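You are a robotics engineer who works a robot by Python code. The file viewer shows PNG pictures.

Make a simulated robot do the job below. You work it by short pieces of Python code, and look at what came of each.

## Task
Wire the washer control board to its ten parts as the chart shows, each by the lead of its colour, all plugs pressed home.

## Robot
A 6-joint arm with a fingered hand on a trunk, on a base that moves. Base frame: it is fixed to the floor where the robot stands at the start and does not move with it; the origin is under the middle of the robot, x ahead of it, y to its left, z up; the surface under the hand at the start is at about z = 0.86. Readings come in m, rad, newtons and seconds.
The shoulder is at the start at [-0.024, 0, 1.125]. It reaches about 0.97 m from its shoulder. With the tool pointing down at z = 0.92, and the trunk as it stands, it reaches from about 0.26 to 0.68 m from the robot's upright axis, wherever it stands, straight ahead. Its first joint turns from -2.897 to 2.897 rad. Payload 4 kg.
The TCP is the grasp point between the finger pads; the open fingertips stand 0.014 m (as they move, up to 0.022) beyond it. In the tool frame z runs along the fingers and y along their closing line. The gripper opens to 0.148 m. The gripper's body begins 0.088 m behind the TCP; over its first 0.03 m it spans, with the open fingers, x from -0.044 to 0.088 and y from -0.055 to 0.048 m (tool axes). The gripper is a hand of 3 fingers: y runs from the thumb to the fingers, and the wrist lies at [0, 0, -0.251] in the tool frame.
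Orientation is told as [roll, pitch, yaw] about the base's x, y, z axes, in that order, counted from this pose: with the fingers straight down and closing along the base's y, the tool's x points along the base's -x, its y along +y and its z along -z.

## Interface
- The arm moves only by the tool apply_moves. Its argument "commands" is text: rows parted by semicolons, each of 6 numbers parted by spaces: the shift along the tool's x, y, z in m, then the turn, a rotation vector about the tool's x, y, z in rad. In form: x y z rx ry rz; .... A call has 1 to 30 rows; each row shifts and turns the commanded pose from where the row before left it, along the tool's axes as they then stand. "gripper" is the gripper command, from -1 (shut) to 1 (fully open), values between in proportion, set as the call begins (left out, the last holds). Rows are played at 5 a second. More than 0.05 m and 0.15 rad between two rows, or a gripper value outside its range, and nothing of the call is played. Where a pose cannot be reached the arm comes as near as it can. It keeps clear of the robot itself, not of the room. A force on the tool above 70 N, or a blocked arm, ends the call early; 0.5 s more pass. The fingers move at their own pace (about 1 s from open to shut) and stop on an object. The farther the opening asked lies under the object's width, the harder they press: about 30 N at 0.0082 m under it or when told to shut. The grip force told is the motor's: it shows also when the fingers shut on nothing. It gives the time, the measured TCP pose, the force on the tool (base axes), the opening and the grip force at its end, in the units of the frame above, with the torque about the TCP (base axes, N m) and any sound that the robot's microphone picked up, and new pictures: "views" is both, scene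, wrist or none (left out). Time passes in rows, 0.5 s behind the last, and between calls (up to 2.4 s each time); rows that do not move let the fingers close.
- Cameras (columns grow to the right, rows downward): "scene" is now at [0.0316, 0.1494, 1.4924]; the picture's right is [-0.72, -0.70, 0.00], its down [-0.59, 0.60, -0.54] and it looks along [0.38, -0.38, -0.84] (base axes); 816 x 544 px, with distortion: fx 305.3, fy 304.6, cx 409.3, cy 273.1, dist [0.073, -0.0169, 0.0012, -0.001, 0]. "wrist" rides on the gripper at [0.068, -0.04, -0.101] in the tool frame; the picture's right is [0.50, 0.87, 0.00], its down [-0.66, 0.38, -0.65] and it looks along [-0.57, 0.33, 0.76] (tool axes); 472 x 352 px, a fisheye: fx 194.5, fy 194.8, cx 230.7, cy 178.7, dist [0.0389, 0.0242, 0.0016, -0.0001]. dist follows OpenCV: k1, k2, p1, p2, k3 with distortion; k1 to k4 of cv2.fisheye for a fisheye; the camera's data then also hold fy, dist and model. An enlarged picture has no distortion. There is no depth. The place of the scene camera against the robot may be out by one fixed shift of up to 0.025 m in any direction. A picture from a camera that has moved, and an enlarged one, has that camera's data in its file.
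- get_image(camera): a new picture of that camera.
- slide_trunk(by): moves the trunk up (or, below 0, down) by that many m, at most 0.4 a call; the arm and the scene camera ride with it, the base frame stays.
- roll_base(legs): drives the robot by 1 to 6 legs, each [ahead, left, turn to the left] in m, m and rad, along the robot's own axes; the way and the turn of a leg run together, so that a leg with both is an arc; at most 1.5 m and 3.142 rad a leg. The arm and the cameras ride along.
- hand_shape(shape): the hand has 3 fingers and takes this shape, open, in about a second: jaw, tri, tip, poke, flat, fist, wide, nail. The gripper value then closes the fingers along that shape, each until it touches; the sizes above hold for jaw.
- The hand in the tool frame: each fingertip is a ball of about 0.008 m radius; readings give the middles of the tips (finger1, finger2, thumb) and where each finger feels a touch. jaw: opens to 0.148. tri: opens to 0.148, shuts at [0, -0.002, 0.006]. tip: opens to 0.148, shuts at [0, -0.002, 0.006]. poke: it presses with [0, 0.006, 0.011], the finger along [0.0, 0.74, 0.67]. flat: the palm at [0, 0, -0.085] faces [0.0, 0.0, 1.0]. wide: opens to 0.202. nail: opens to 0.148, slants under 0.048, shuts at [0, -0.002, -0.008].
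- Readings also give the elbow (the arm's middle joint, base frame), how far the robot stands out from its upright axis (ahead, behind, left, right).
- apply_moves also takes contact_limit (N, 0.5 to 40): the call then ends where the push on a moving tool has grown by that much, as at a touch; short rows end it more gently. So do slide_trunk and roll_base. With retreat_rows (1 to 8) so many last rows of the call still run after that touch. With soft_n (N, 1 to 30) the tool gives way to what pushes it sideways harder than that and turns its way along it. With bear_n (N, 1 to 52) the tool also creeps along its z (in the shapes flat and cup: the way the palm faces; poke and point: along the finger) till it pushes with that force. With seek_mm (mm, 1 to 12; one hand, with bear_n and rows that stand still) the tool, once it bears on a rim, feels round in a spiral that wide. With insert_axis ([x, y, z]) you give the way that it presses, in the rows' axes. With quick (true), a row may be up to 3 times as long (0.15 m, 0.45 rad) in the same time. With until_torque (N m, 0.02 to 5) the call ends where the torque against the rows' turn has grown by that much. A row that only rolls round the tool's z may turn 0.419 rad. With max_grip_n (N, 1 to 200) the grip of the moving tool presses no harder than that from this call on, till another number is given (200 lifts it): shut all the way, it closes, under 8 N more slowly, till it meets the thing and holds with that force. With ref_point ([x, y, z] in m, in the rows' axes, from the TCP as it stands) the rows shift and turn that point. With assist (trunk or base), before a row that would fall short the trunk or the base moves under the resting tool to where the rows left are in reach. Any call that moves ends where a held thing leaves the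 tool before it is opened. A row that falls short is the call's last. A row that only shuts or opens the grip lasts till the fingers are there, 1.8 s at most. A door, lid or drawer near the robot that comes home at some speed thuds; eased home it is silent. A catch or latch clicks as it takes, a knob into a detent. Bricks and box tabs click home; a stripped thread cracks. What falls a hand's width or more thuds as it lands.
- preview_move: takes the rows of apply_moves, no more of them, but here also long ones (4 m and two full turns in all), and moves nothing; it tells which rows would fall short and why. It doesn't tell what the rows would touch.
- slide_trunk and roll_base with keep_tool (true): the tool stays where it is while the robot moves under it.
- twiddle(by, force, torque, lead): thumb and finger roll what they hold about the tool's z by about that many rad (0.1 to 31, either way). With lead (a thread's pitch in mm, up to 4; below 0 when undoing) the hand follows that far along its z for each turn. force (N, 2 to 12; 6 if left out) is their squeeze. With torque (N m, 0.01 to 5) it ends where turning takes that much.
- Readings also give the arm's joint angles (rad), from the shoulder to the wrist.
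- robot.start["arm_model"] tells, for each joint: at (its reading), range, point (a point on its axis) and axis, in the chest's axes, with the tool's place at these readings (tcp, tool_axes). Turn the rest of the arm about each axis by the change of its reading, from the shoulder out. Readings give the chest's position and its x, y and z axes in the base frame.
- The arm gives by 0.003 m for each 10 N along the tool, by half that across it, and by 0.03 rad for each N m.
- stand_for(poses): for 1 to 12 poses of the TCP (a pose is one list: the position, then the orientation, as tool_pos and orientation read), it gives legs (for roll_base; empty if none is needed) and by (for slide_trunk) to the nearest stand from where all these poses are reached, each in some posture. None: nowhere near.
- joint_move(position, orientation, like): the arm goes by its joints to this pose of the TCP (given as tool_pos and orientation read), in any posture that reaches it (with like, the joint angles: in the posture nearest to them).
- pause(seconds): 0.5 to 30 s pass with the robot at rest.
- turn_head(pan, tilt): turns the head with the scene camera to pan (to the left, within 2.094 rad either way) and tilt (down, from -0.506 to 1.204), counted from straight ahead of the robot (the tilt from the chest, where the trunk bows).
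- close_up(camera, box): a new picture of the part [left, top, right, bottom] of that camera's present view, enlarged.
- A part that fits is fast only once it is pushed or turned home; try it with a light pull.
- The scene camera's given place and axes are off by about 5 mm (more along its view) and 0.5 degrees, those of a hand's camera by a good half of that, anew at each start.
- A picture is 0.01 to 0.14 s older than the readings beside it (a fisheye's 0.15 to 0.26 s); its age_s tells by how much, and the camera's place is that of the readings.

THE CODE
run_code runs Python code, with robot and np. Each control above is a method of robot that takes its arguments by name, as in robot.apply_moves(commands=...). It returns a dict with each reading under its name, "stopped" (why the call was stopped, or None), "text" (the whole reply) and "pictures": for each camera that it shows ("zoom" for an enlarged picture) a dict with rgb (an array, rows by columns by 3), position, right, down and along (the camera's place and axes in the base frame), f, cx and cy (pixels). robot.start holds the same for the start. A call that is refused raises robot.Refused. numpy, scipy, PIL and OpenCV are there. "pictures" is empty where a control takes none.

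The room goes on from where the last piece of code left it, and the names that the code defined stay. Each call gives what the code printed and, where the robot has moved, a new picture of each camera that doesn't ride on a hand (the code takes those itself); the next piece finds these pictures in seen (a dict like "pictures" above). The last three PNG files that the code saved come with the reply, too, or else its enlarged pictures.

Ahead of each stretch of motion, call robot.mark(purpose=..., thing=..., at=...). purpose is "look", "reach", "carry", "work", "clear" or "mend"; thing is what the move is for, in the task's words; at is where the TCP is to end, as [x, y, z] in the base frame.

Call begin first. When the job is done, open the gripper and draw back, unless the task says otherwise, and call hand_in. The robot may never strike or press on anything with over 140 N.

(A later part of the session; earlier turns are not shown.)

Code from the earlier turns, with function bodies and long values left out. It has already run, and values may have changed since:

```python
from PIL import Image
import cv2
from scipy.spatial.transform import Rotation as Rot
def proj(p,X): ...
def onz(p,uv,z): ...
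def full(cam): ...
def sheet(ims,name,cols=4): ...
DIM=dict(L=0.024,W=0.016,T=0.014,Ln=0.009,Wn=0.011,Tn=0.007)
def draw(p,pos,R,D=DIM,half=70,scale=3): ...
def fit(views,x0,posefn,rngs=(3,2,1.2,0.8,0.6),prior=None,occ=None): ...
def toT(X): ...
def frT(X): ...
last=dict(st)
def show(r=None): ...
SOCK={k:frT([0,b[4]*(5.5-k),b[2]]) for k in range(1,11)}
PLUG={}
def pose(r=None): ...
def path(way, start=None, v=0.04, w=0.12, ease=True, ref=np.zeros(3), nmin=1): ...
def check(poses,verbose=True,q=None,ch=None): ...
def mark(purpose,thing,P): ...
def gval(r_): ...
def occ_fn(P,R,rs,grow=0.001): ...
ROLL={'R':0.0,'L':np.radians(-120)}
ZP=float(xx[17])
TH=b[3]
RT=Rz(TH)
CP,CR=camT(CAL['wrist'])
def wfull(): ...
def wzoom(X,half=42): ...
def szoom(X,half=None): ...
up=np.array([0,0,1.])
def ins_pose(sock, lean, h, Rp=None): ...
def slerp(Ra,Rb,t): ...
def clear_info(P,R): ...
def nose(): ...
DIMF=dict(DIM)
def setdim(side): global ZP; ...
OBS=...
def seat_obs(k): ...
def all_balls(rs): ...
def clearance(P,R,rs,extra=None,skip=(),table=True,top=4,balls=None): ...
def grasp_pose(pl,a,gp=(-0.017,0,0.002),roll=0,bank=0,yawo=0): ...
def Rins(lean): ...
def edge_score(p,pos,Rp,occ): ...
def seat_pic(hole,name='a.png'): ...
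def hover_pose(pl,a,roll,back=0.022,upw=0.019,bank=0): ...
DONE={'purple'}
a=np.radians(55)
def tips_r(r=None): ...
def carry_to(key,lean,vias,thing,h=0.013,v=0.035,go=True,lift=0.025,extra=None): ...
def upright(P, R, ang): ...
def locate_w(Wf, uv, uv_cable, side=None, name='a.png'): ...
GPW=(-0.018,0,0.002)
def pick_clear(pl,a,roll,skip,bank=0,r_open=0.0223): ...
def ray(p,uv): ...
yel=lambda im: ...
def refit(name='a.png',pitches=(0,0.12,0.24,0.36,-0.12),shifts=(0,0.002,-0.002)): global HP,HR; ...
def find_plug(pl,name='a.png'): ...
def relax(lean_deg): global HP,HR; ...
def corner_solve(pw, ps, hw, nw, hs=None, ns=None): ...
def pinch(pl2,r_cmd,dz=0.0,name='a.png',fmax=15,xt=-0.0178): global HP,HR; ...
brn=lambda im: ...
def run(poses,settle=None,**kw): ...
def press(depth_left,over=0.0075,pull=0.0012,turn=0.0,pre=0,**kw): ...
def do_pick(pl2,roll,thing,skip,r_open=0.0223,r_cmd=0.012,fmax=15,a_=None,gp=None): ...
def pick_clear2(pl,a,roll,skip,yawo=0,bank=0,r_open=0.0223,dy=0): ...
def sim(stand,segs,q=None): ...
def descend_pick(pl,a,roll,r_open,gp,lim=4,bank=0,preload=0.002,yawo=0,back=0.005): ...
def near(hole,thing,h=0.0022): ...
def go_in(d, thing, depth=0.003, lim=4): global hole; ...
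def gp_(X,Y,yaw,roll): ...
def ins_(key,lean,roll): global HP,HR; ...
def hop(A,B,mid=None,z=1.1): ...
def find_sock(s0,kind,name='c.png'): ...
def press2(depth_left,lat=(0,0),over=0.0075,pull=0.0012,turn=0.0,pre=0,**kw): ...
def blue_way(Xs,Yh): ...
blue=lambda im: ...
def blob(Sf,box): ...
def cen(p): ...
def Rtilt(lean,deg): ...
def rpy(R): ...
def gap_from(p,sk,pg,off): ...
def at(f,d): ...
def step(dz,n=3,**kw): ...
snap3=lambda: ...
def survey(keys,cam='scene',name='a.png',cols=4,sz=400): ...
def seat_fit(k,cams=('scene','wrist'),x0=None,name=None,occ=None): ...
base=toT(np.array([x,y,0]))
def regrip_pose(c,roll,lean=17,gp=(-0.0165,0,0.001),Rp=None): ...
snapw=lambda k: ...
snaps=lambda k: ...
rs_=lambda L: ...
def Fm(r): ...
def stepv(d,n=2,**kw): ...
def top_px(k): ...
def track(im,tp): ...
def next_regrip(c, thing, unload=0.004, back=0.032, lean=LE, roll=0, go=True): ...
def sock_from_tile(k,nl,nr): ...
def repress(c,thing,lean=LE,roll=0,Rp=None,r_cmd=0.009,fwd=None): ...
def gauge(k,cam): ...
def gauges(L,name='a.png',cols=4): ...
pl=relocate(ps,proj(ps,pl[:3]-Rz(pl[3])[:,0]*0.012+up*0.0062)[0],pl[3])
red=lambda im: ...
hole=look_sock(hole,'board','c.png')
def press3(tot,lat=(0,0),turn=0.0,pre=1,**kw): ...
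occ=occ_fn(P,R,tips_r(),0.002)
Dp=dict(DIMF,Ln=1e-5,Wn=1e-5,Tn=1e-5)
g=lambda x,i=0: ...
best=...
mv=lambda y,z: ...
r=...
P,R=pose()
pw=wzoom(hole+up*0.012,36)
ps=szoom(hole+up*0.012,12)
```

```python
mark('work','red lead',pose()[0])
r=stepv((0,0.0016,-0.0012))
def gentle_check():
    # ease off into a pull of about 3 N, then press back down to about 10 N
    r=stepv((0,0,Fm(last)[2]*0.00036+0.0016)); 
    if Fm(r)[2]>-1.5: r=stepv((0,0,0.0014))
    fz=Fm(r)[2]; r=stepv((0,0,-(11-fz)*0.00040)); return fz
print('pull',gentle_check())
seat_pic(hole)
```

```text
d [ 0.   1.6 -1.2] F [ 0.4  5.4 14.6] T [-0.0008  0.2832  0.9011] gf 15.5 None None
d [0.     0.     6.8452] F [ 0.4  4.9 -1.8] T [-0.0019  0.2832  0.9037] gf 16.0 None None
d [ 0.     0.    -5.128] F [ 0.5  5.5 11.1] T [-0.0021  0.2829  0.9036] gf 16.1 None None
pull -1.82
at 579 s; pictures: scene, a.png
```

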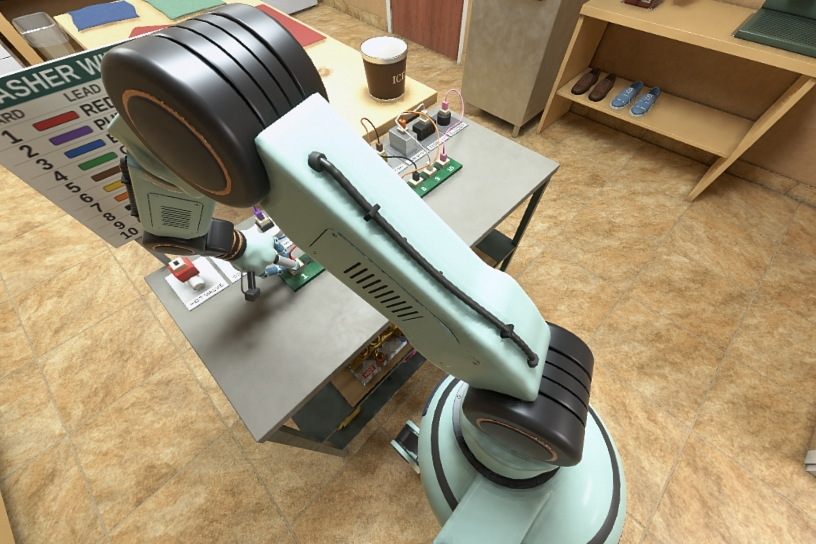

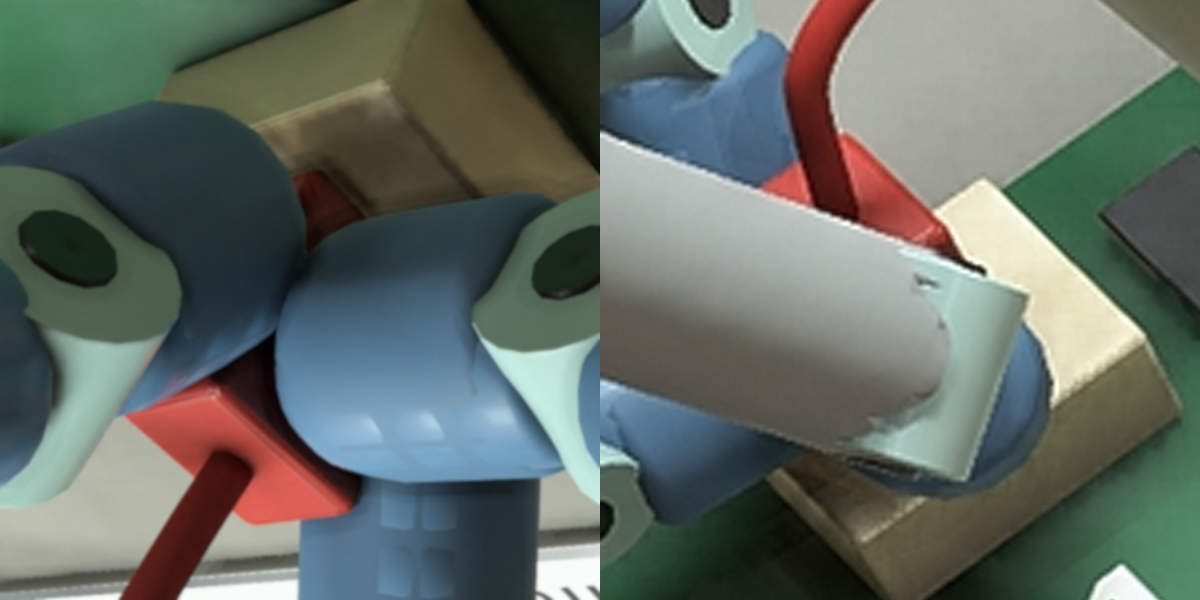

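```python
seat_obs(1); PLUG.pop(('red','L'),None)
Wf=wfull(); im=Wf['rgb'].astype(int); m=red(im).astype(np.uint8); m[:,125:]=0; m[150:]=0; m2=cv2.erode(m,np.ones((4,4),np.uint8)); ys,xs=np.nonzero(m2); u=np.array([xs.mean(),ys.mean()])*2; print(u)
pl=locate_w(Wf,u,u+[25,-2],side=None,name='b.png'); PLUG[('red','R')]=pl
Image.fromarray(Wf['rgb']).resize((944,704),Image.BICUBIC).save('c.png')
for rl in 'RL':
    print(rl,pick_clear(pl,a,ROLL[rl],[('red','R')])); clear_info(*grasp_pose(pl,a,gp=GPW,roll=ROLL[rl]))
```

```text
code334:2: RuntimeWarning: Mean of empty slice.
  Wf=wfull(); im=Wf['rgb'].astype(int); m=red(im).astype(np.uint8); m[:,125:]=0; m[150:]=0; m2=cv2.erode(m,np.ones((4,4),np.uint8)); ys,xs=np.nonzero(m2); u=np.array([xs.mean(),ys.mean()])*2; print(u)
[nan nan]
Traceback (most recent call last):
  File "code334", line 3, in <module>
    pl=locate_w(Wf,u,u+[25,-2],side=None,name='b.png'); PLUG[('red','R')]=pl
  File "code78", line 7, in locate_w
    pw=wzoom(c,34); pl=relocate(pw,proj(pw,np.r_[c[:2],ZP+0.0062])[0],yaw,occ,span=0.35); s_=edge_score(pw,pl[:3],Rz(pl[3]),occ); print('side',sd_,toT(pl[:3]),'yaw %.3f'%((pl[3]-TH+np.pi)%(2*np.pi)-np.pi),'score %.0f'%s_)
  File "code26", line 10, in wzoom
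    P,R=pose(); pf=setcam(W0,P+R@CP,R@CR); return setcam(zoom_at('wrist',X,pf,half),P+R@CP,R@CR)
                                                         ~~~~~~~^^^^^^^^^^^^^^^^^^^
  File "code7", line 10, in zoom_at
    p=robot.close_up(camera=cam,box=[int(l),int(t),int(l+2*hw),int(t+2*hh)])['pictures']['zoom']; p['cam']=cam
                                     ~~~^^^
ValueError: cannot convert float NaN to integer
at 579 s; pictures: none, as the robot has not moved
```

```python
import inspect
setdim(False)
Wf=wfull()
print(a,ROLL,GPW,base)
```

```text
0.9599310885968813 {'R': 0.0, 'L': np.float64(-2.0943951023931953)} (-0.018, 0, 0.002) [-0.5009  0.2219  0.    ]
at 579 s; pictures: none, as the robot has not moved
```

```python
Image.fromarray(Wf['rgb']).resize((944,704),Image.BICUBIC).save('a.png')
S=full('scene'); Image.fromarray(S['rgb']).resize((1632,1088),Image.BICUBIC).save('b.png')
show(last)
```

```text
t 579.0 stop None T [-0.0021  0.2829  0.9036] F [1.7, 4.7, 9.5] M [0.02, -0.03, 0.01] gap 0.0158 gf 16.1
    {'mean force': [1.99, 5.19, 11.07], 'fingertips': [[0.001, 0.0006, -0.0009], [-0.0101, 0.0124, 0.0048], [0.0, -0.013, 0.0049]], 'touch': [[-0.0042, 0.0029, 0.0073], [-0.0078, 0.0064, 0.005], [-0.0024, -0.0088, 0.0052]], 'joint angles': [-0.326, 0.649, 0.0, 1.658, -0.616, 0.925, 0.333], "joints allow a turn about the tool's z of": [2.618, -3.316], 'stops so far': 1}
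at 579 s; pictures: a.png, b.png
```

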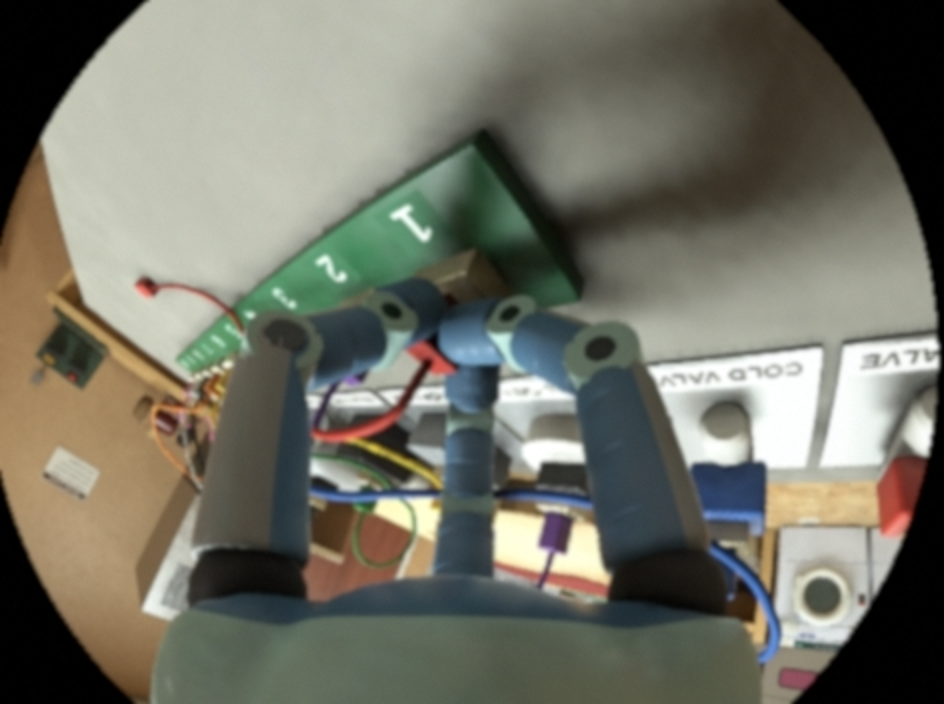

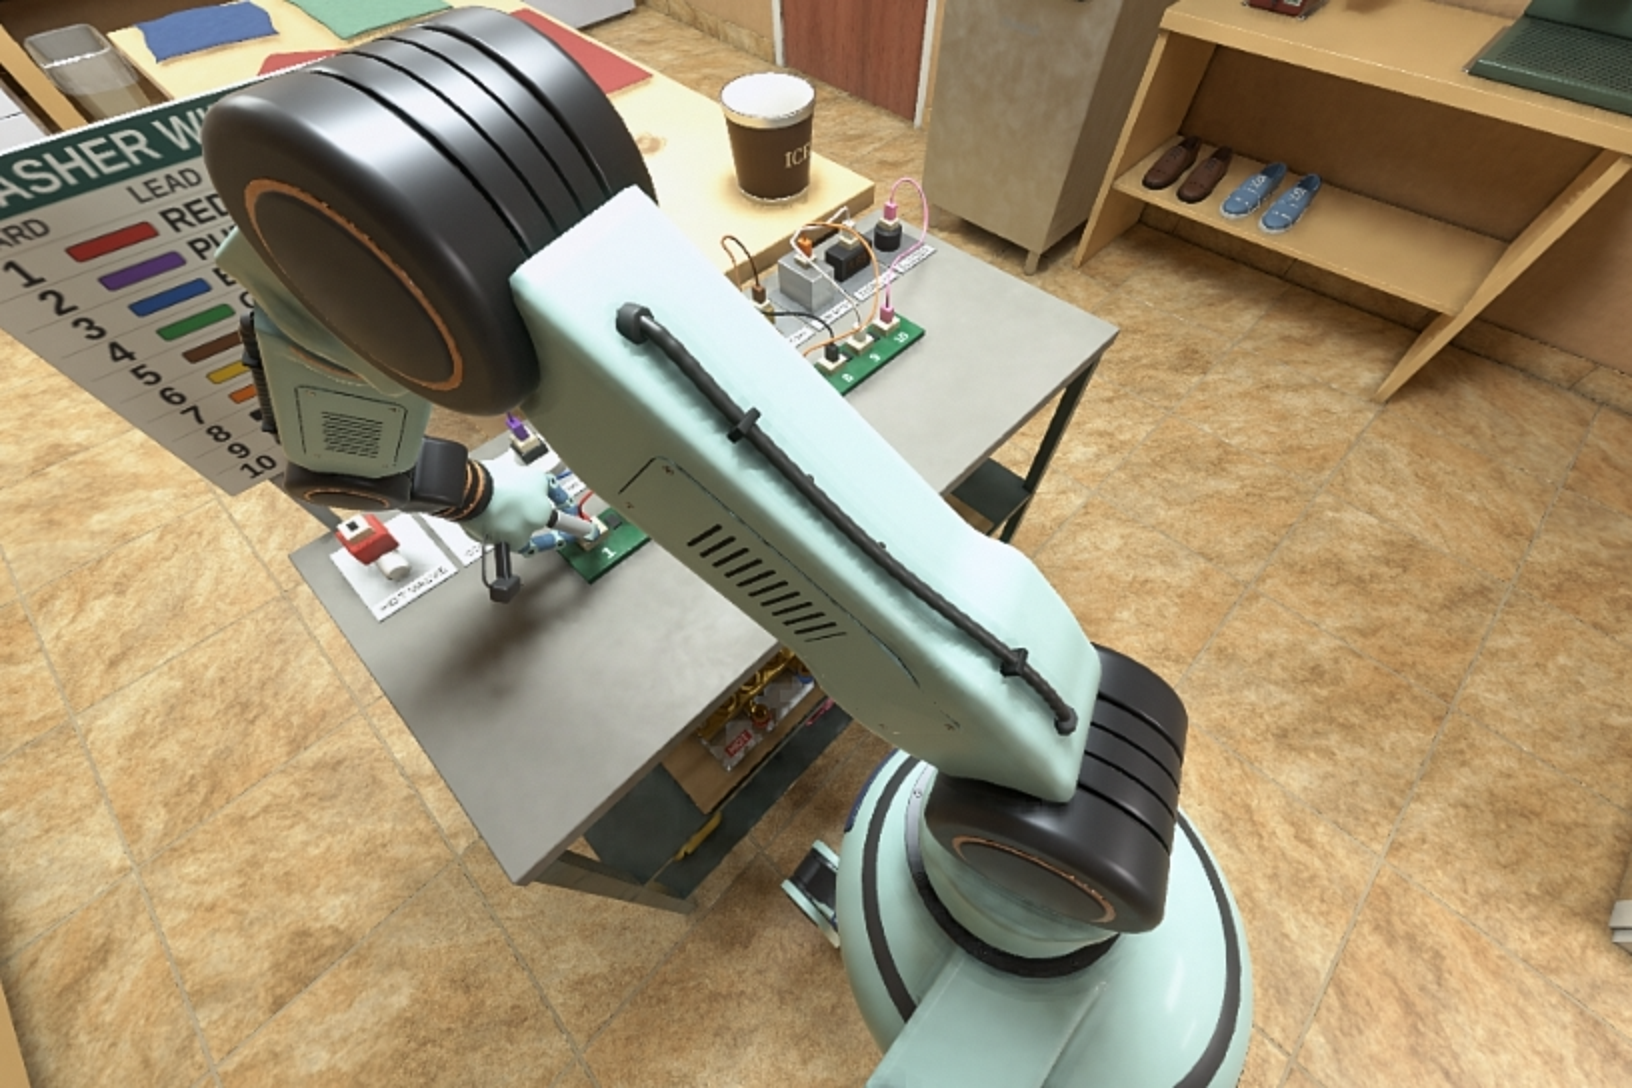

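```python
c=onz(Wf,np.array([146,288])/2,ZP+0.002)[0]; cb=onz(Wf,np.array([190,290])/2,ZP)[0]; print(toT(c),toT(cb))
try:
    pl=locate_w(Wf,(146,288),(190,290),side=None,name='b.png')
except Exception as e: print(e)
pw=wzoom(c,20); Image.fromarray(pw['rgb']).save('a.png')
```

```text
[-0.1253 -0.0659  0.8687] [-0.0847  0.0208  0.8667]
side False [-0.1308 -0.0778  0.8667] yaw -2.014 score 32
side True [-0.1319 -0.0631  0.8692] yaw -2.295 score 23
at 579 s; pictures: b.png, a.png
```

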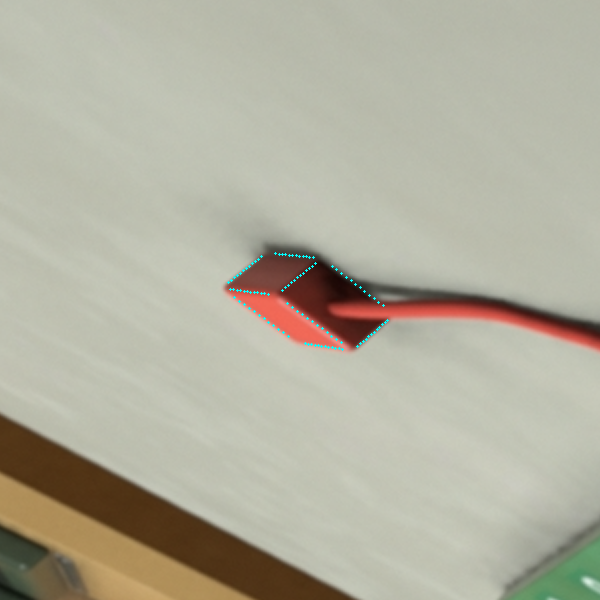

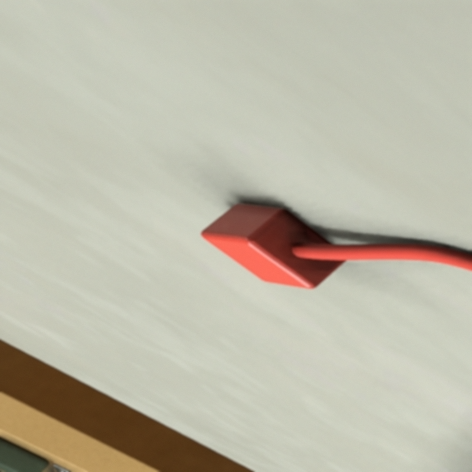

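```python
P,R=pose()
for rl in ('R','L'):
    Ph,Rh=hover_pose(pl,a,ROLL[rl],back=0.03,upw=0.03)
    w0=(P+up*0.0035+RT[:,1]*0.0012,R)
    way=[(w0[0]-R[:,2]*0.03+up*0.004,R),(frT([-0.06,0.26,0.975]),slerp(R,Rh,0.2)),(frT([-0.11,0.08,0.97]),slerp(R,Rh,0.75)),(Ph,Rh)]
    pp=[(P+(w0[0]-P)*0.5,R),w0,w0]+path(way,start=w0,v=0.035)
    print(rl,Rot.from_matrix(Rh@R.T).magnitude()); Q,e=check(pp); B=all_balls([0.0223]*3)
    print('path clear',[clearance(P_,R_,None,top=1,balls=B)[0] for P_,R_ in pp[2::2]])
    print(pick_clear(pl,a,ROLL[rl],[('red','a'),('red','b')]))
print(PLUG.keys(),DONE)
print(OBS.keys())
```

```text
R 1.002176842140866
n 18 ikerr 0.0000 max dq [0.06 0.07 0.   0.09 0.06 0.06 0.09] end q [ 0.14  0.74  0.    1.78 -1.    1.16 -0.52] min|q6| 0.93
path clear [(-1.7, 'plug_1', 51), (22.0, 'plug_1', 51), (56.8, 'plug_1', 25), (72.6, 'plug_2', 49), (76.4, 'plug_3', 44), (75.2, 'plug_4', 44), (56.4, 'plug_5', 35), (34.3, 'board', 44)]
[(8.7, 'board', 35), (34.2, 'plug_5', 81), (np.float64(60.6), 'redR', 0)]
L 2.920847633358593
n 31 ikerr 0.0000 max dq [0.03 0.04 0.   0.04 0.06 0.04 0.16] end q [ 0.14  0.74  0.    1.78 -1.    1.16 -2.62] min|q6| 0.93
path clear [(-1.7, 'plug_1', 51), (22.1, 'plug_1', 51), (39.8, 'plug_1', 51), (51.6, 'plug_1', 51), (59.4, 'plug_1', 49), (63.9, 'plug_1', 44), (62.7, 'plug_2', 44), (66.9, 'plug_2', 44), (70.8, 'plug_2', 35), (79.2, 'plug_3', 35), (82.8, 'table', 51), (79.0, 'table', 51), (56.8, 'plug_5', 61), (37.7, 'plug_5', 60), (26.9, 'board', 66)]
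[(8.7, 'board', 61), (34.2, 'plug_5', 83), (np.float64(60.6), 'redR', 0)]
dict_keys([('black', 'L'), ('brown', 'R'), ('orange', 'R'), ('purple', 'L'), ('purple', 'R'), ('red', 'R'), ('white', 'L'), ('yellow', 'R'), ('black', 'R'), ('green', 'R')]) {'brown', 'purple', 'black', 'white', 'green', 'pink', 'blue', 'orange', 'yellow'}
dict_keys(['board', 'plates', 'chart', 'poleL', 'poleR', 's1', 'c1', 's2', 'c2', 's3', 'c3', 's4', 'c4', 's5', 'c5', 's6', 'c6', 's7', 'c7', 's8', 'c8', 's9', 'c9', 's10', 'hot_s', 'hot', 'cold_s', 'cold', 'level_s', 'level', 'door_s', 'door', 'drain_s', 'drain', 'drum_s', 'drum', 'heat_s', 'heat', 'coin_s', 'coin', 'display_s', 'display', 'buzzer_s', 'buzzer', 'hot_pipe', 'cold_pipe', 'disc', 'plug_level', 'plug_2', 'plug_8', 'plug_drum', 'plug_7', 'plug_coin', 'plug_6', 'plug_door', 'plug_5', 'plug_heat', 'plug_display', 'plug_9', 'plug_4', 'plug_drain', 'plug_10', 'plug_buzzer', 'plug_cold', 'plug_3', 'plug_1'])
at 579 s; pictures: none, as the robot has not moved
```

```python
rl='R'; Ph,Rh=hover_pose(pl,a,ROLL[rl],back=0.028,upw=0.026)
w0=(P+up*0.0035+RT[:,1]*0.0012,R)
way=[(w0[0]-R[:,2]*0.03+up*0.004,R),(frT([-0.06,0.25,0.965]),slerp(R,Rh,0.2)),(frT([-0.105,0.08,0.955]),slerp(R,Rh,0.75)),(Ph,Rh)]
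pp=[(P+(w0[0]-P)*0.5,R),w0,w0]+path(way,start=w0,v=0.035)
Q,e=check(pp)
mark('reach','free plug of the red lead',grasp_pose(pl,a,gp=GPW,roll=0)[0]); r=run(pp,gripper=gval(0.0223)); print(r.get('heard'))
Wf=wfull(); Image.fromarray(Wf['rgb']).resize((944,704),Image.BICUBIC).save('c.png')
pl2=find_plug(pl); print(toT(pl2[:3]),pl2[3]-TH)
```

```text
n 17 ikerr 0.0000 max dq [0.06 0.06 0.   0.1  0.06 0.05 0.1 ] end q [ 0.14  0.75  0.    1.78 -1.01  1.15 -0.52] min|q6| 0.93
t 582.9 stop None T [-0.1128 -0.0396  0.9007] F [-0.4, -0.1, 0.5] M [0.01, -0.02, 0.03] gap 0.0296 gf 0.0
    {'mean force': [-0.13, -0.37, -0.55], 'fingertips': [[0.0188, 0.0122, 0.0049], [-0.0183, 0.0106, 0.0061], [-0.001, -0.0219, 0.0058]], 'joint angles': [0.145, 0.75, 0.0, 1.782, -1.007, 1.148, -0.51], "joints allow a turn about the tool's z of": [3.491, -2.443], 'stops so far': 1}
None
score 57.35461283568679 [0.0037 0.0071 0.    ]
plug moved by [-0.      0.      0.0001] 0.002 fit 0.045 free dz 0.0001 0.049 | T [-0.1272 -0.0707  0.8668] yaw -2.014
[-0.1272 -0.0707  0.8668] -2.0144837893226355
at 583 s; pictures: scene, c.png, a.png
```

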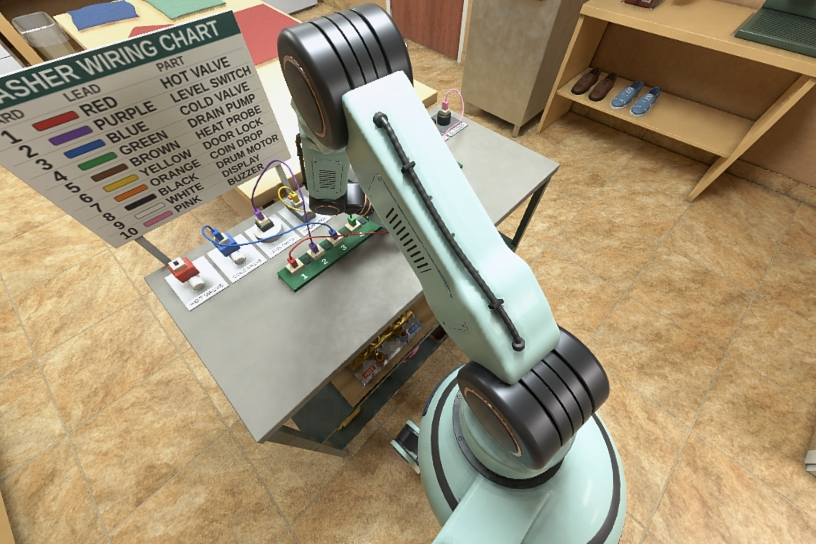

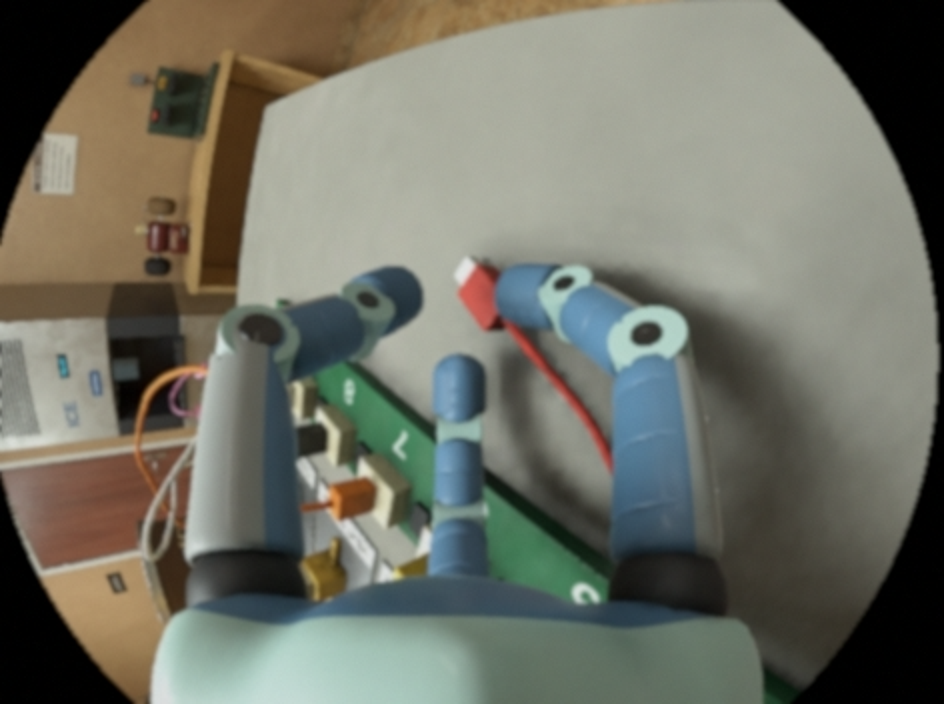

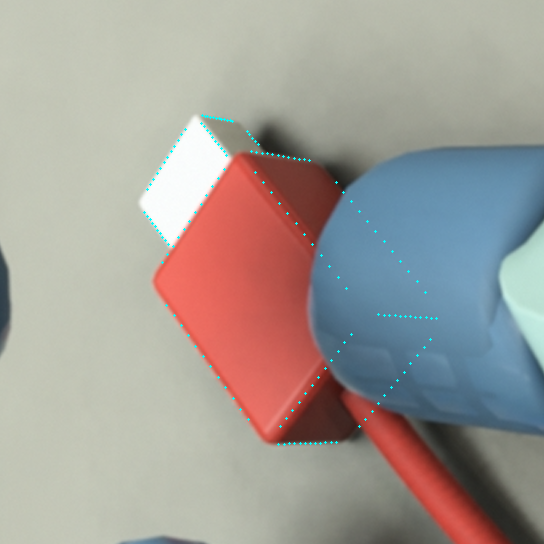

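```python
pl3=do_pick(pl2,ROLL['R'],'free plug of the red lead',[('red','R')],0.0223,0.012,15)
```

```text
[(5.9, 'board', 35), (31.2, 'plug_5', 81)]
t 586.2 stop None T [-0.1176 -0.054   0.8799] F [-0.1, 0.1, 8.7] M [0.01, -0.01, 0.0] gap 0.0296 gf 0.0
    {'fingertips': [[0.0181, 0.0096, 0.0044], [-0.0188, 0.0103, 0.0051], [-0.001, -0.0219, 0.0058]], 'touch': [[0.023, 0.017, 0.0108], [-0.0225, 0.0168, 0.0114], None], 'joint angles': [0.175, 0.796, 0.0, 1.78, -1.047, 1.112, -0.476], "joints allow a turn about the tool's z of": [3.491, -2.443], 'a touch in row 10; it went on from row 11': '', 'stops so far': 1}
off target [0.0023 0.0014 0.0009] tips z [0.0093, 0.0083, 0.0344]
plug moved by [0.0016 0.0014 0.0005] -0.004 fit 0.052 free dz 0.0009 0.043 | T [-0.1256 -0.0693  0.8673] yaw -2.019
[[-0.019   0.0193  0.0012]
 [-0.0191 -0.0176  0.0022]]
t 587.6 stop None T [-0.1197 -0.0554  0.8758] F [0.6, -0.1, 0.1] M [-0.01, -0.02, 0.0] gap 0.0205 gf 15.1
    {'mean force': [-0.27, -0.13, 0.21], 'fingertips': [[0.0141, 0.0033, 0.0024], [-0.0133, 0.0034, 0.0033], [0.0, -0.0082, 0.0005]], 'touch': [[0.0085, 0.0034, 0.0031], [-0.009, 0.003, 0.0042], [-0.0001, -0.0039, 0.0049]], 'joint angles': [0.176, 0.801, 0.0, 1.782, -1.051, 1.107, -0.471], "joints allow a turn about the tool's z of": [3.491, -2.443], 'stops so far': 1}
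in hand shift [ 0.0002  0.0001 -0.0002  0.003  -0.0022  0.0013] fit 0.039 score 34
   lean 37.7 deg
   tip [-0.0189 -0.0144  0.0029] touch [-0.0185 -0.0088  0.0024]
   tip [-0.0187  0.013   0.0022] touch [-0.0177  0.0088  0.002 ]
   tip [-0.0136 -0.0002  0.0131] touch [-0.0128 -0.      0.007 ]
[ 0.0001 -0.0061  0.0193]
at 588 s; pictures: scene, b.png, a.png
```

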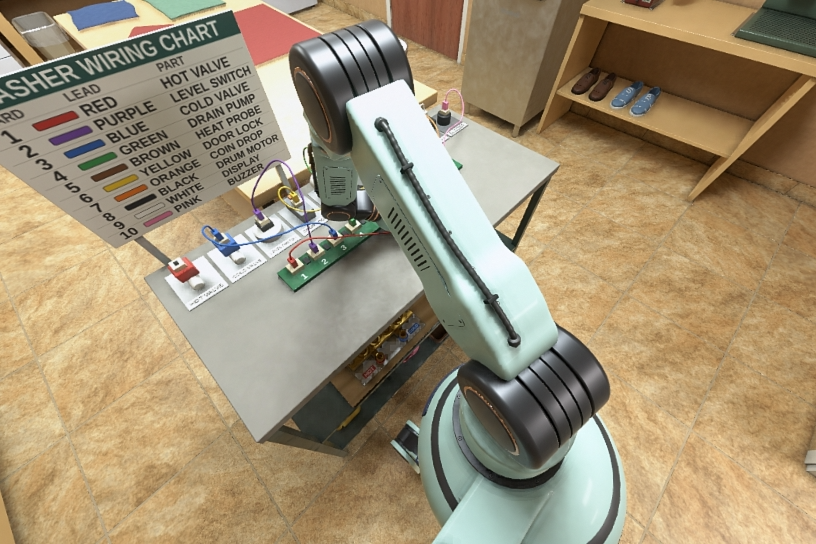

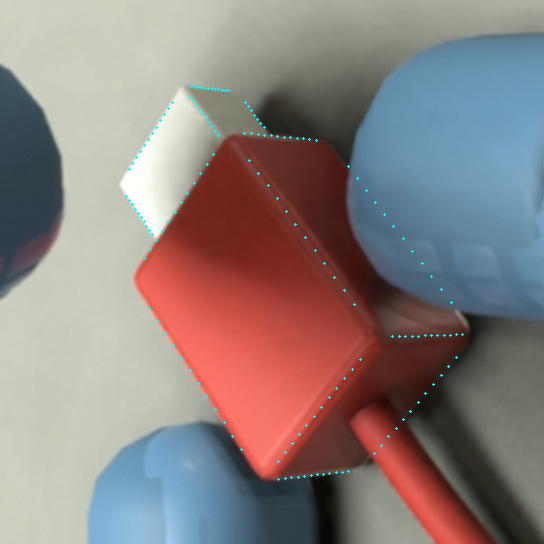

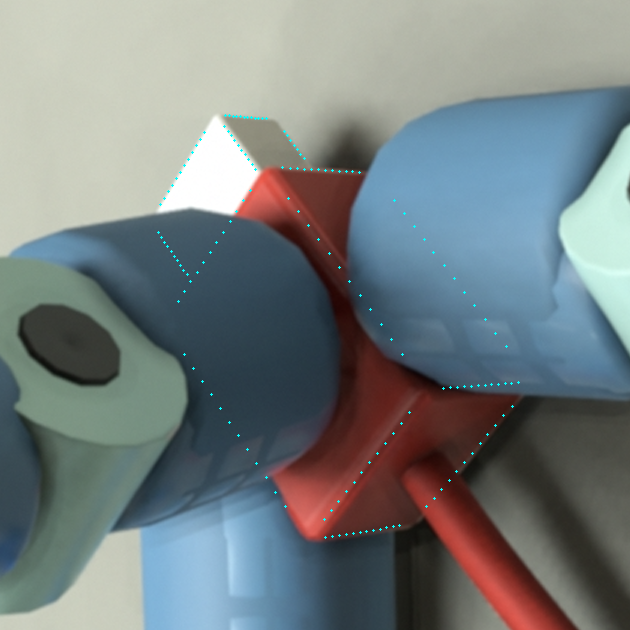

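```python
p=robot.close_up(camera='scene',box=[180,140,420,300])['pictures']['zoom']; Image.fromarray(p['rgb']).resize((1224,816),Image.BICUBIC).save('c.png')
relax(35)
P,R=pose(); Pi,Ri=ins_pose(SOCK['hot'],-1,0.014); print(toT(Pi),Rot.from_matrix(Ri@R.T).as_rotvec()@RT, RT.T@Ri, RT.T@R)
pp=carry_to('hot',-1,[([-0.13,0.04,0.99],0.15),([-0.07,0.27,1.05],0.55),([0.08,0.41,1.04],0.92)],'red plug',h=0.014,go=False,v=0.035)
print([ (toT(P_+R_@CP).round(3).tolist()) for P_,R_ in pp[::3]])
```

```text
lean 35.00064537483228
[0.1535 0.4447 0.9701] [ 1.5406 -0.3613  0.3662] [[-0.9998 -0.0129  0.013 ]
 [-0.0031  0.8192  0.5734]
 [-0.018   0.5733 -0.8191]] [[-0.9023  0.2473 -0.3532]
 [ 0.4312  0.5175 -0.7391]
 [ 0.     -0.8192 -0.5735]]
n 23 ikerr 0.0000 max dq [0.05 0.12 0.   0.18 0.1  0.05 0.08] end q [-0.12  0.93  0.    0.9   0.65  1.17 -1.72] min|q6| 1.06
path clear (15.8, 'chart', 87) seat [(5.4, 'hot_s', 77), (14.5, 'plug_cold', 59), (15.8, 'chart', 87)]
  wrist [0.1502 0.3008 1.1757] cam [0.0821 0.3525 1.0307] maxX fingers 0.204 low 0.955 tilt 35.0
[[-0.157, 0.031, 0.98], [-0.169, 0.064, 1.065], [-0.18, 0.131, 1.121], [-0.166, 0.201, 1.156], [-0.132, 0.257, 1.161], [-0.066, 0.3, 1.142], [0.016, 0.331, 1.111], [0.082, 0.353, 1.044]]
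at 588 s; pictures: c.png
```

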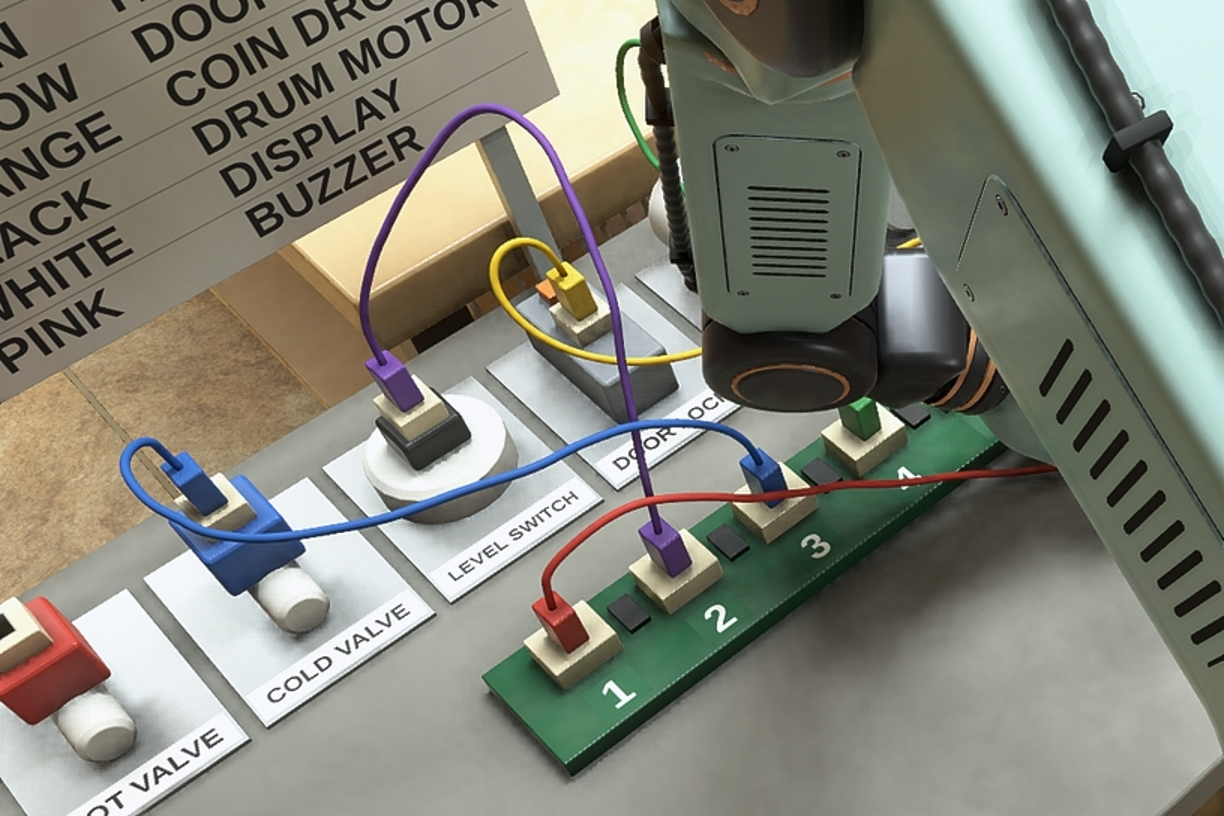

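```python
pp=carry_to('hot',-1,[([-0.13,0.04,0.98],0.15),([-0.06,0.29,1.04],0.55),([0.09,0.425,1.03],0.92)],'free plug of the red lead',h=0.014,go=True,v=0.033)
refit(pitches=(0,0.12,-0.12),shifts=(0,)); hole=find_sock(SOCK['hot'],'part')
```

```text
n 24 ikerr 0.0000 max dq [0.05 0.13 0.   0.17 0.1  0.05 0.08] end q [-0.12  0.93  0.    0.9   0.65  1.17 -1.72] min|q6| 1.05
path clear (15.8, 'chart', 87) seat [(5.4, 'hot_s', 77), (14.5, 'plug_cold', 59), (15.8, 'chart', 87)]
  wrist [0.1502 0.3008 1.1757] cam [0.0821 0.3525 1.0307] maxX fingers 0.204 low 0.955 tilt 35.0
t 593.0 stop None T [0.1516 0.4476 0.971 ] F [0.5, 0.5, -1.3] M [-0.02, 0.03, 0.01] gap 0.0188 gf 15.0
    {'mean force': [0.31, -0.26, -0.51], 'fingertips': [[0.0139, 0.004, 0.0041], [-0.0146, 0.0046, 0.0041], [0.0004, -0.0076, 0.001]], 'touch': [[0.009, 0.0045, 0.0039], [-0.0089, 0.0043, 0.0041], [0.0002, -0.0023, 0.0056]], 'joint angles': [-0.127, 0.934, 0.0, 0.902, 0.648, 1.166, -1.717], "joints allow a turn about the tool's z of": [4.712, -1.222], 'stops so far': 1}
in hand shift [-0.     -0.      0.      0.0008 -0.0042 -0.0008] fit 0.028 score 25
   lean 38.9 deg
   tip [-0.0167 -0.0139  0.0023] touch [-0.0173 -0.009   0.002 ]
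   tip [-0.0181  0.0146  0.0015] touch [-0.0177  0.0089  0.0018]
   tip [-0.0123 -0.0001  0.0131] touch [-0.0121  0.      0.0061]
socket shift [-0.0008  0.0005  0.    ] yaw 0.001 fit 0.021 | free [-0.0017 -0.0007  0.0013] 0.013 [8 8 8 8] | nose-hole [-0.0011  0.0024  0.0147]
at 593 s; pictures: scene, a.png, c.png
```

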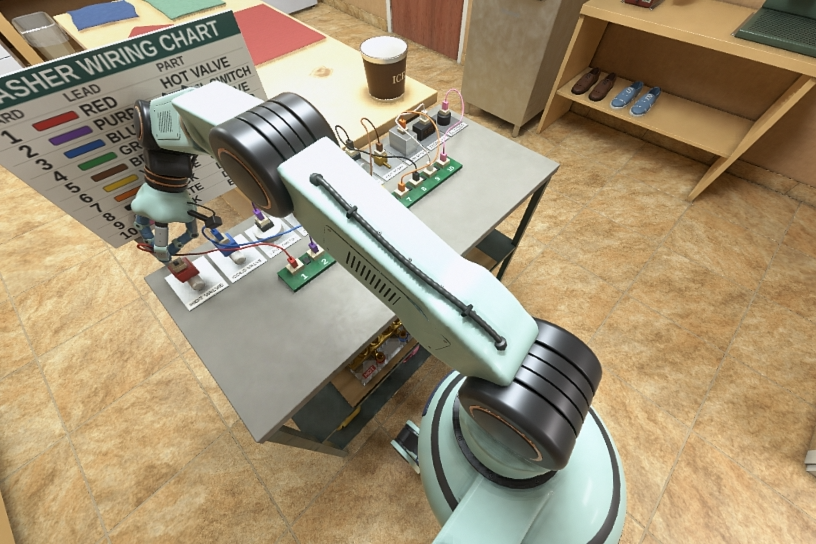

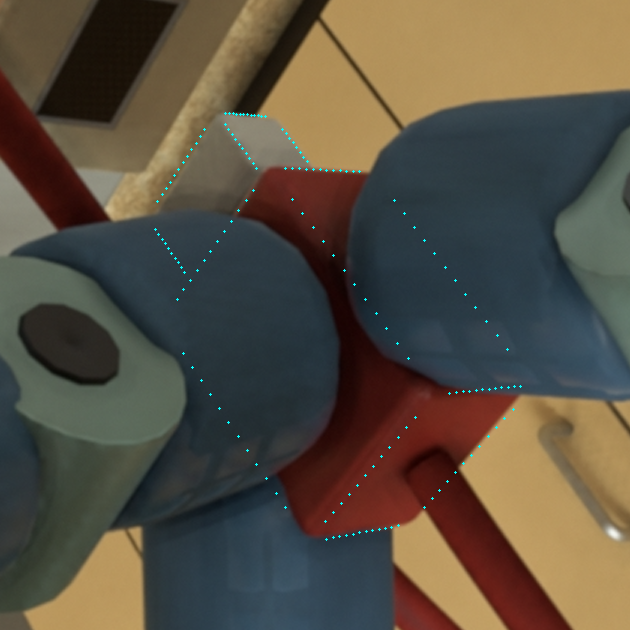

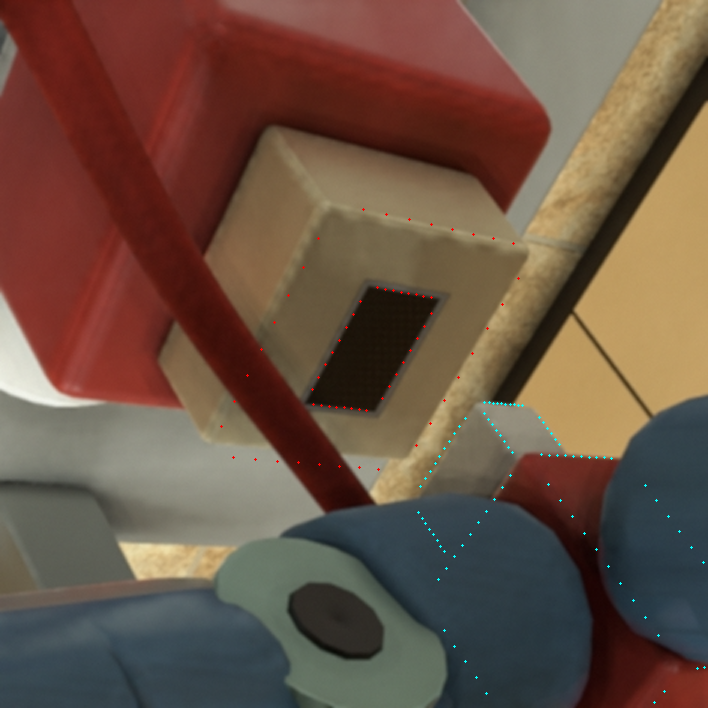

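```python
p=szoom(hole+up*0.02,40); Image.fromarray(p['rgb']).save('b.png')
P,R=pose(); Pi,Ri=ins_pose(hole,-1,0.007); print(Rot.from_matrix(Ri@R.T).as_rotvec()@RT)
```

```text
[ 0.0679 -0.0194  0.0105]
at 593 s; pictures: b.png
```

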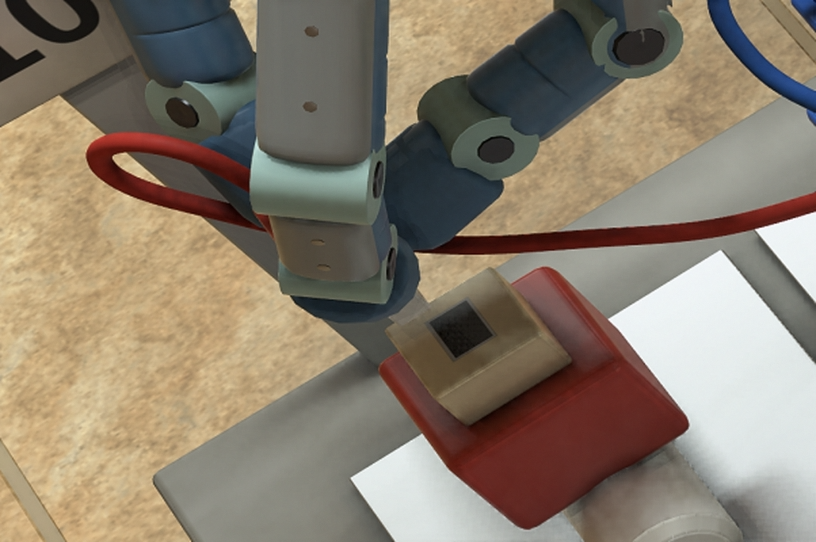

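```python
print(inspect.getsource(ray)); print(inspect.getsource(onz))
pw=wzoom(hole+up*0.01,70); ps=szoom(hole+up*0.02,40)
Image.fromarray(pw['rgb']).resize((944,944),Image.BICUBIC).save('a.png'); print(pw['rgb'].shape, ps['rgb'].shape)
```

```text
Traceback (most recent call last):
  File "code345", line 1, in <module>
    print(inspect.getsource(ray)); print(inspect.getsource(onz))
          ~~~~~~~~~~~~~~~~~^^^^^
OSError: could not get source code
at 593 s; pictures: none, as the robot has not moved
```

```python
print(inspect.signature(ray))
pw=wzoom(hole+up*0.01,70); ps=szoom(hole+up*0.02,40)
Image.fromarray(pw['rgb']).save('a.png'); print(pw['rgb'].shape, ps['rgb'].shape)
# scene points on the cable, projected for several heights into the wrist picture
im=np.ascontiguousarray(pw['rgb'].copy())
for uv,col in (((430,247),(255,255,0)),((520,244),(0,255,255)),((640,236),(0,255,0)),((250,218),(255,0,255))):
    for z in np.arange(0.0,0.05,0.005):
        X=onz(ps,np.array(uv,float),hole[2]+z)[0]; u=proj(pw,X)[0]
        cv2.circle(im,(int(u[0]),int(u[1])),2,col,-1); cv2.putText(im,str(int(z*1000)),(int(u[0])+3,int(u[1])),0,0.35,col,1)
    print(uv,[((onz(ps,np.array(uv,float),hole[2]+z)[0]-hole)@RT*1000).round(0).tolist() for z in (0,0.01,0.02,0.03)])
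Image.fromarray(im).resize((1100,1100),Image.BICUBIC).save('a.png')
```

```text
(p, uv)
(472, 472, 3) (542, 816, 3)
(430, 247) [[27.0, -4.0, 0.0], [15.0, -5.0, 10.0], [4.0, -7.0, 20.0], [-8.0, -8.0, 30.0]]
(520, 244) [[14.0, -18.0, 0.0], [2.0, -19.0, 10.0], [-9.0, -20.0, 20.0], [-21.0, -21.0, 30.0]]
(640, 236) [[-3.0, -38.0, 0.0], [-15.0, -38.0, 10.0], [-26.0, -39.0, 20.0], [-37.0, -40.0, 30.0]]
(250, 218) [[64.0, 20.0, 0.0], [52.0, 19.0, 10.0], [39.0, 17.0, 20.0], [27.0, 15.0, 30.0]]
at 593 s; pictures: a.png
```

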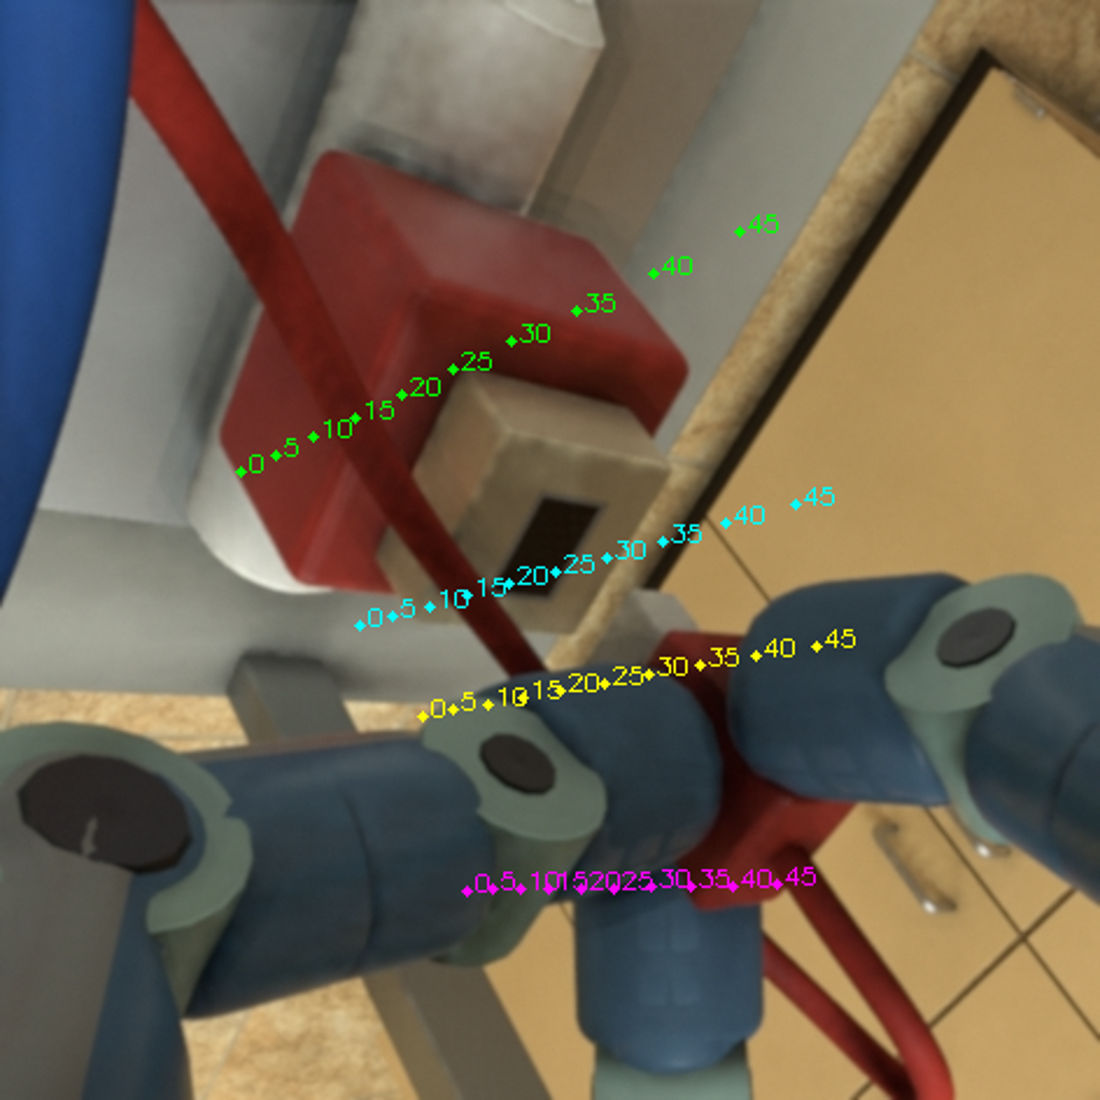

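```python
u0=proj(ps,hole)[0]; print(u0)
off=u0-np.array([461.5,328.5])
im=np.ascontiguousarray(pw['rgb'].copy())
for uv,col in (((430,247),(255,255,0)),((520,244),(0,255,255)),((640,236),(0,255,0)),((780,213),(255,255,255)),((250,218),(255,0,255))):
    uv=np.array(uv,float)+off
    for z in np.arange(0.0,0.05,0.005):
        X=onz(ps,uv,hole[2]+z)[0]; u=proj(pw,X)[0]
        cv2.circle(im,(int(u[0]),int(u[1])),1,col,-1); cv2.putText(im,str(int(z*1000)),(int(u[0])+2,int(u[1])),0,0.25,col,1)
    print(uv,[((onz(ps,uv,hole[2]+z)[0]-hole)@RT*1000).round(0).tolist() for z in (0,0.01,0.02,0.03)])
Image.fromarray(im).resize((1100,1100),Image.BICUBIC).save('a.png')
print(DIM,(nose()-hole)@RT, [(P+R@np.array(t)-hole)@RT for t in last['fingertips']])
p2=szoom(hole+up*0.02,22); Image.fromarray(p2['rgb']).save('b.png')
```

```text
[465.9286 328.9476]
[434.4286 247.4476] [[26.0, -5.0, 0.0], [15.0, -6.0, 10.0], [3.0, -7.0, 20.0], [-9.0, -9.0, 30.0]]
[524.4286 244.4476] [[13.0, -19.0, 0.0], [1.0, -20.0, 10.0], [-10.0, -21.0, 20.0], [-22.0, -22.0, 30.0]]
[644.4286 236.4476] [[-4.0, -38.0, 0.0], [-15.0, -39.0, 10.0], [-27.0, -40.0, 20.0], [-38.0, -41.0, 30.0]]
[784.4286 213.4476] [[-21.0, -63.0, 0.0], [-32.0, -63.0, 10.0], [-42.0, -63.0, 20.0], [-53.0, -64.0, 30.0]]
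[254.4286 218.4476] [[63.0, 20.0, 0.0], [51.0, 18.0, 10.0], [38.0, 16.0, 20.0], [26.0, 15.0, 30.0]]
{'L': 0.024, 'W': 0.018, 'T': 0.013, 'Ln': 0.009, 'Wn': 0.0118, 'Tn': 0.0068, 'rb': 0.0012, 'rn': 0.0} [-0.0011  0.0024  0.0147] [array([-0.0145,  0.0019,  0.0407]), array([0.014 , 0.0026, 0.0415]), array([-0.0009, -0.0093,  0.0368])]
at 593 s; pictures: a.png, b.png
```

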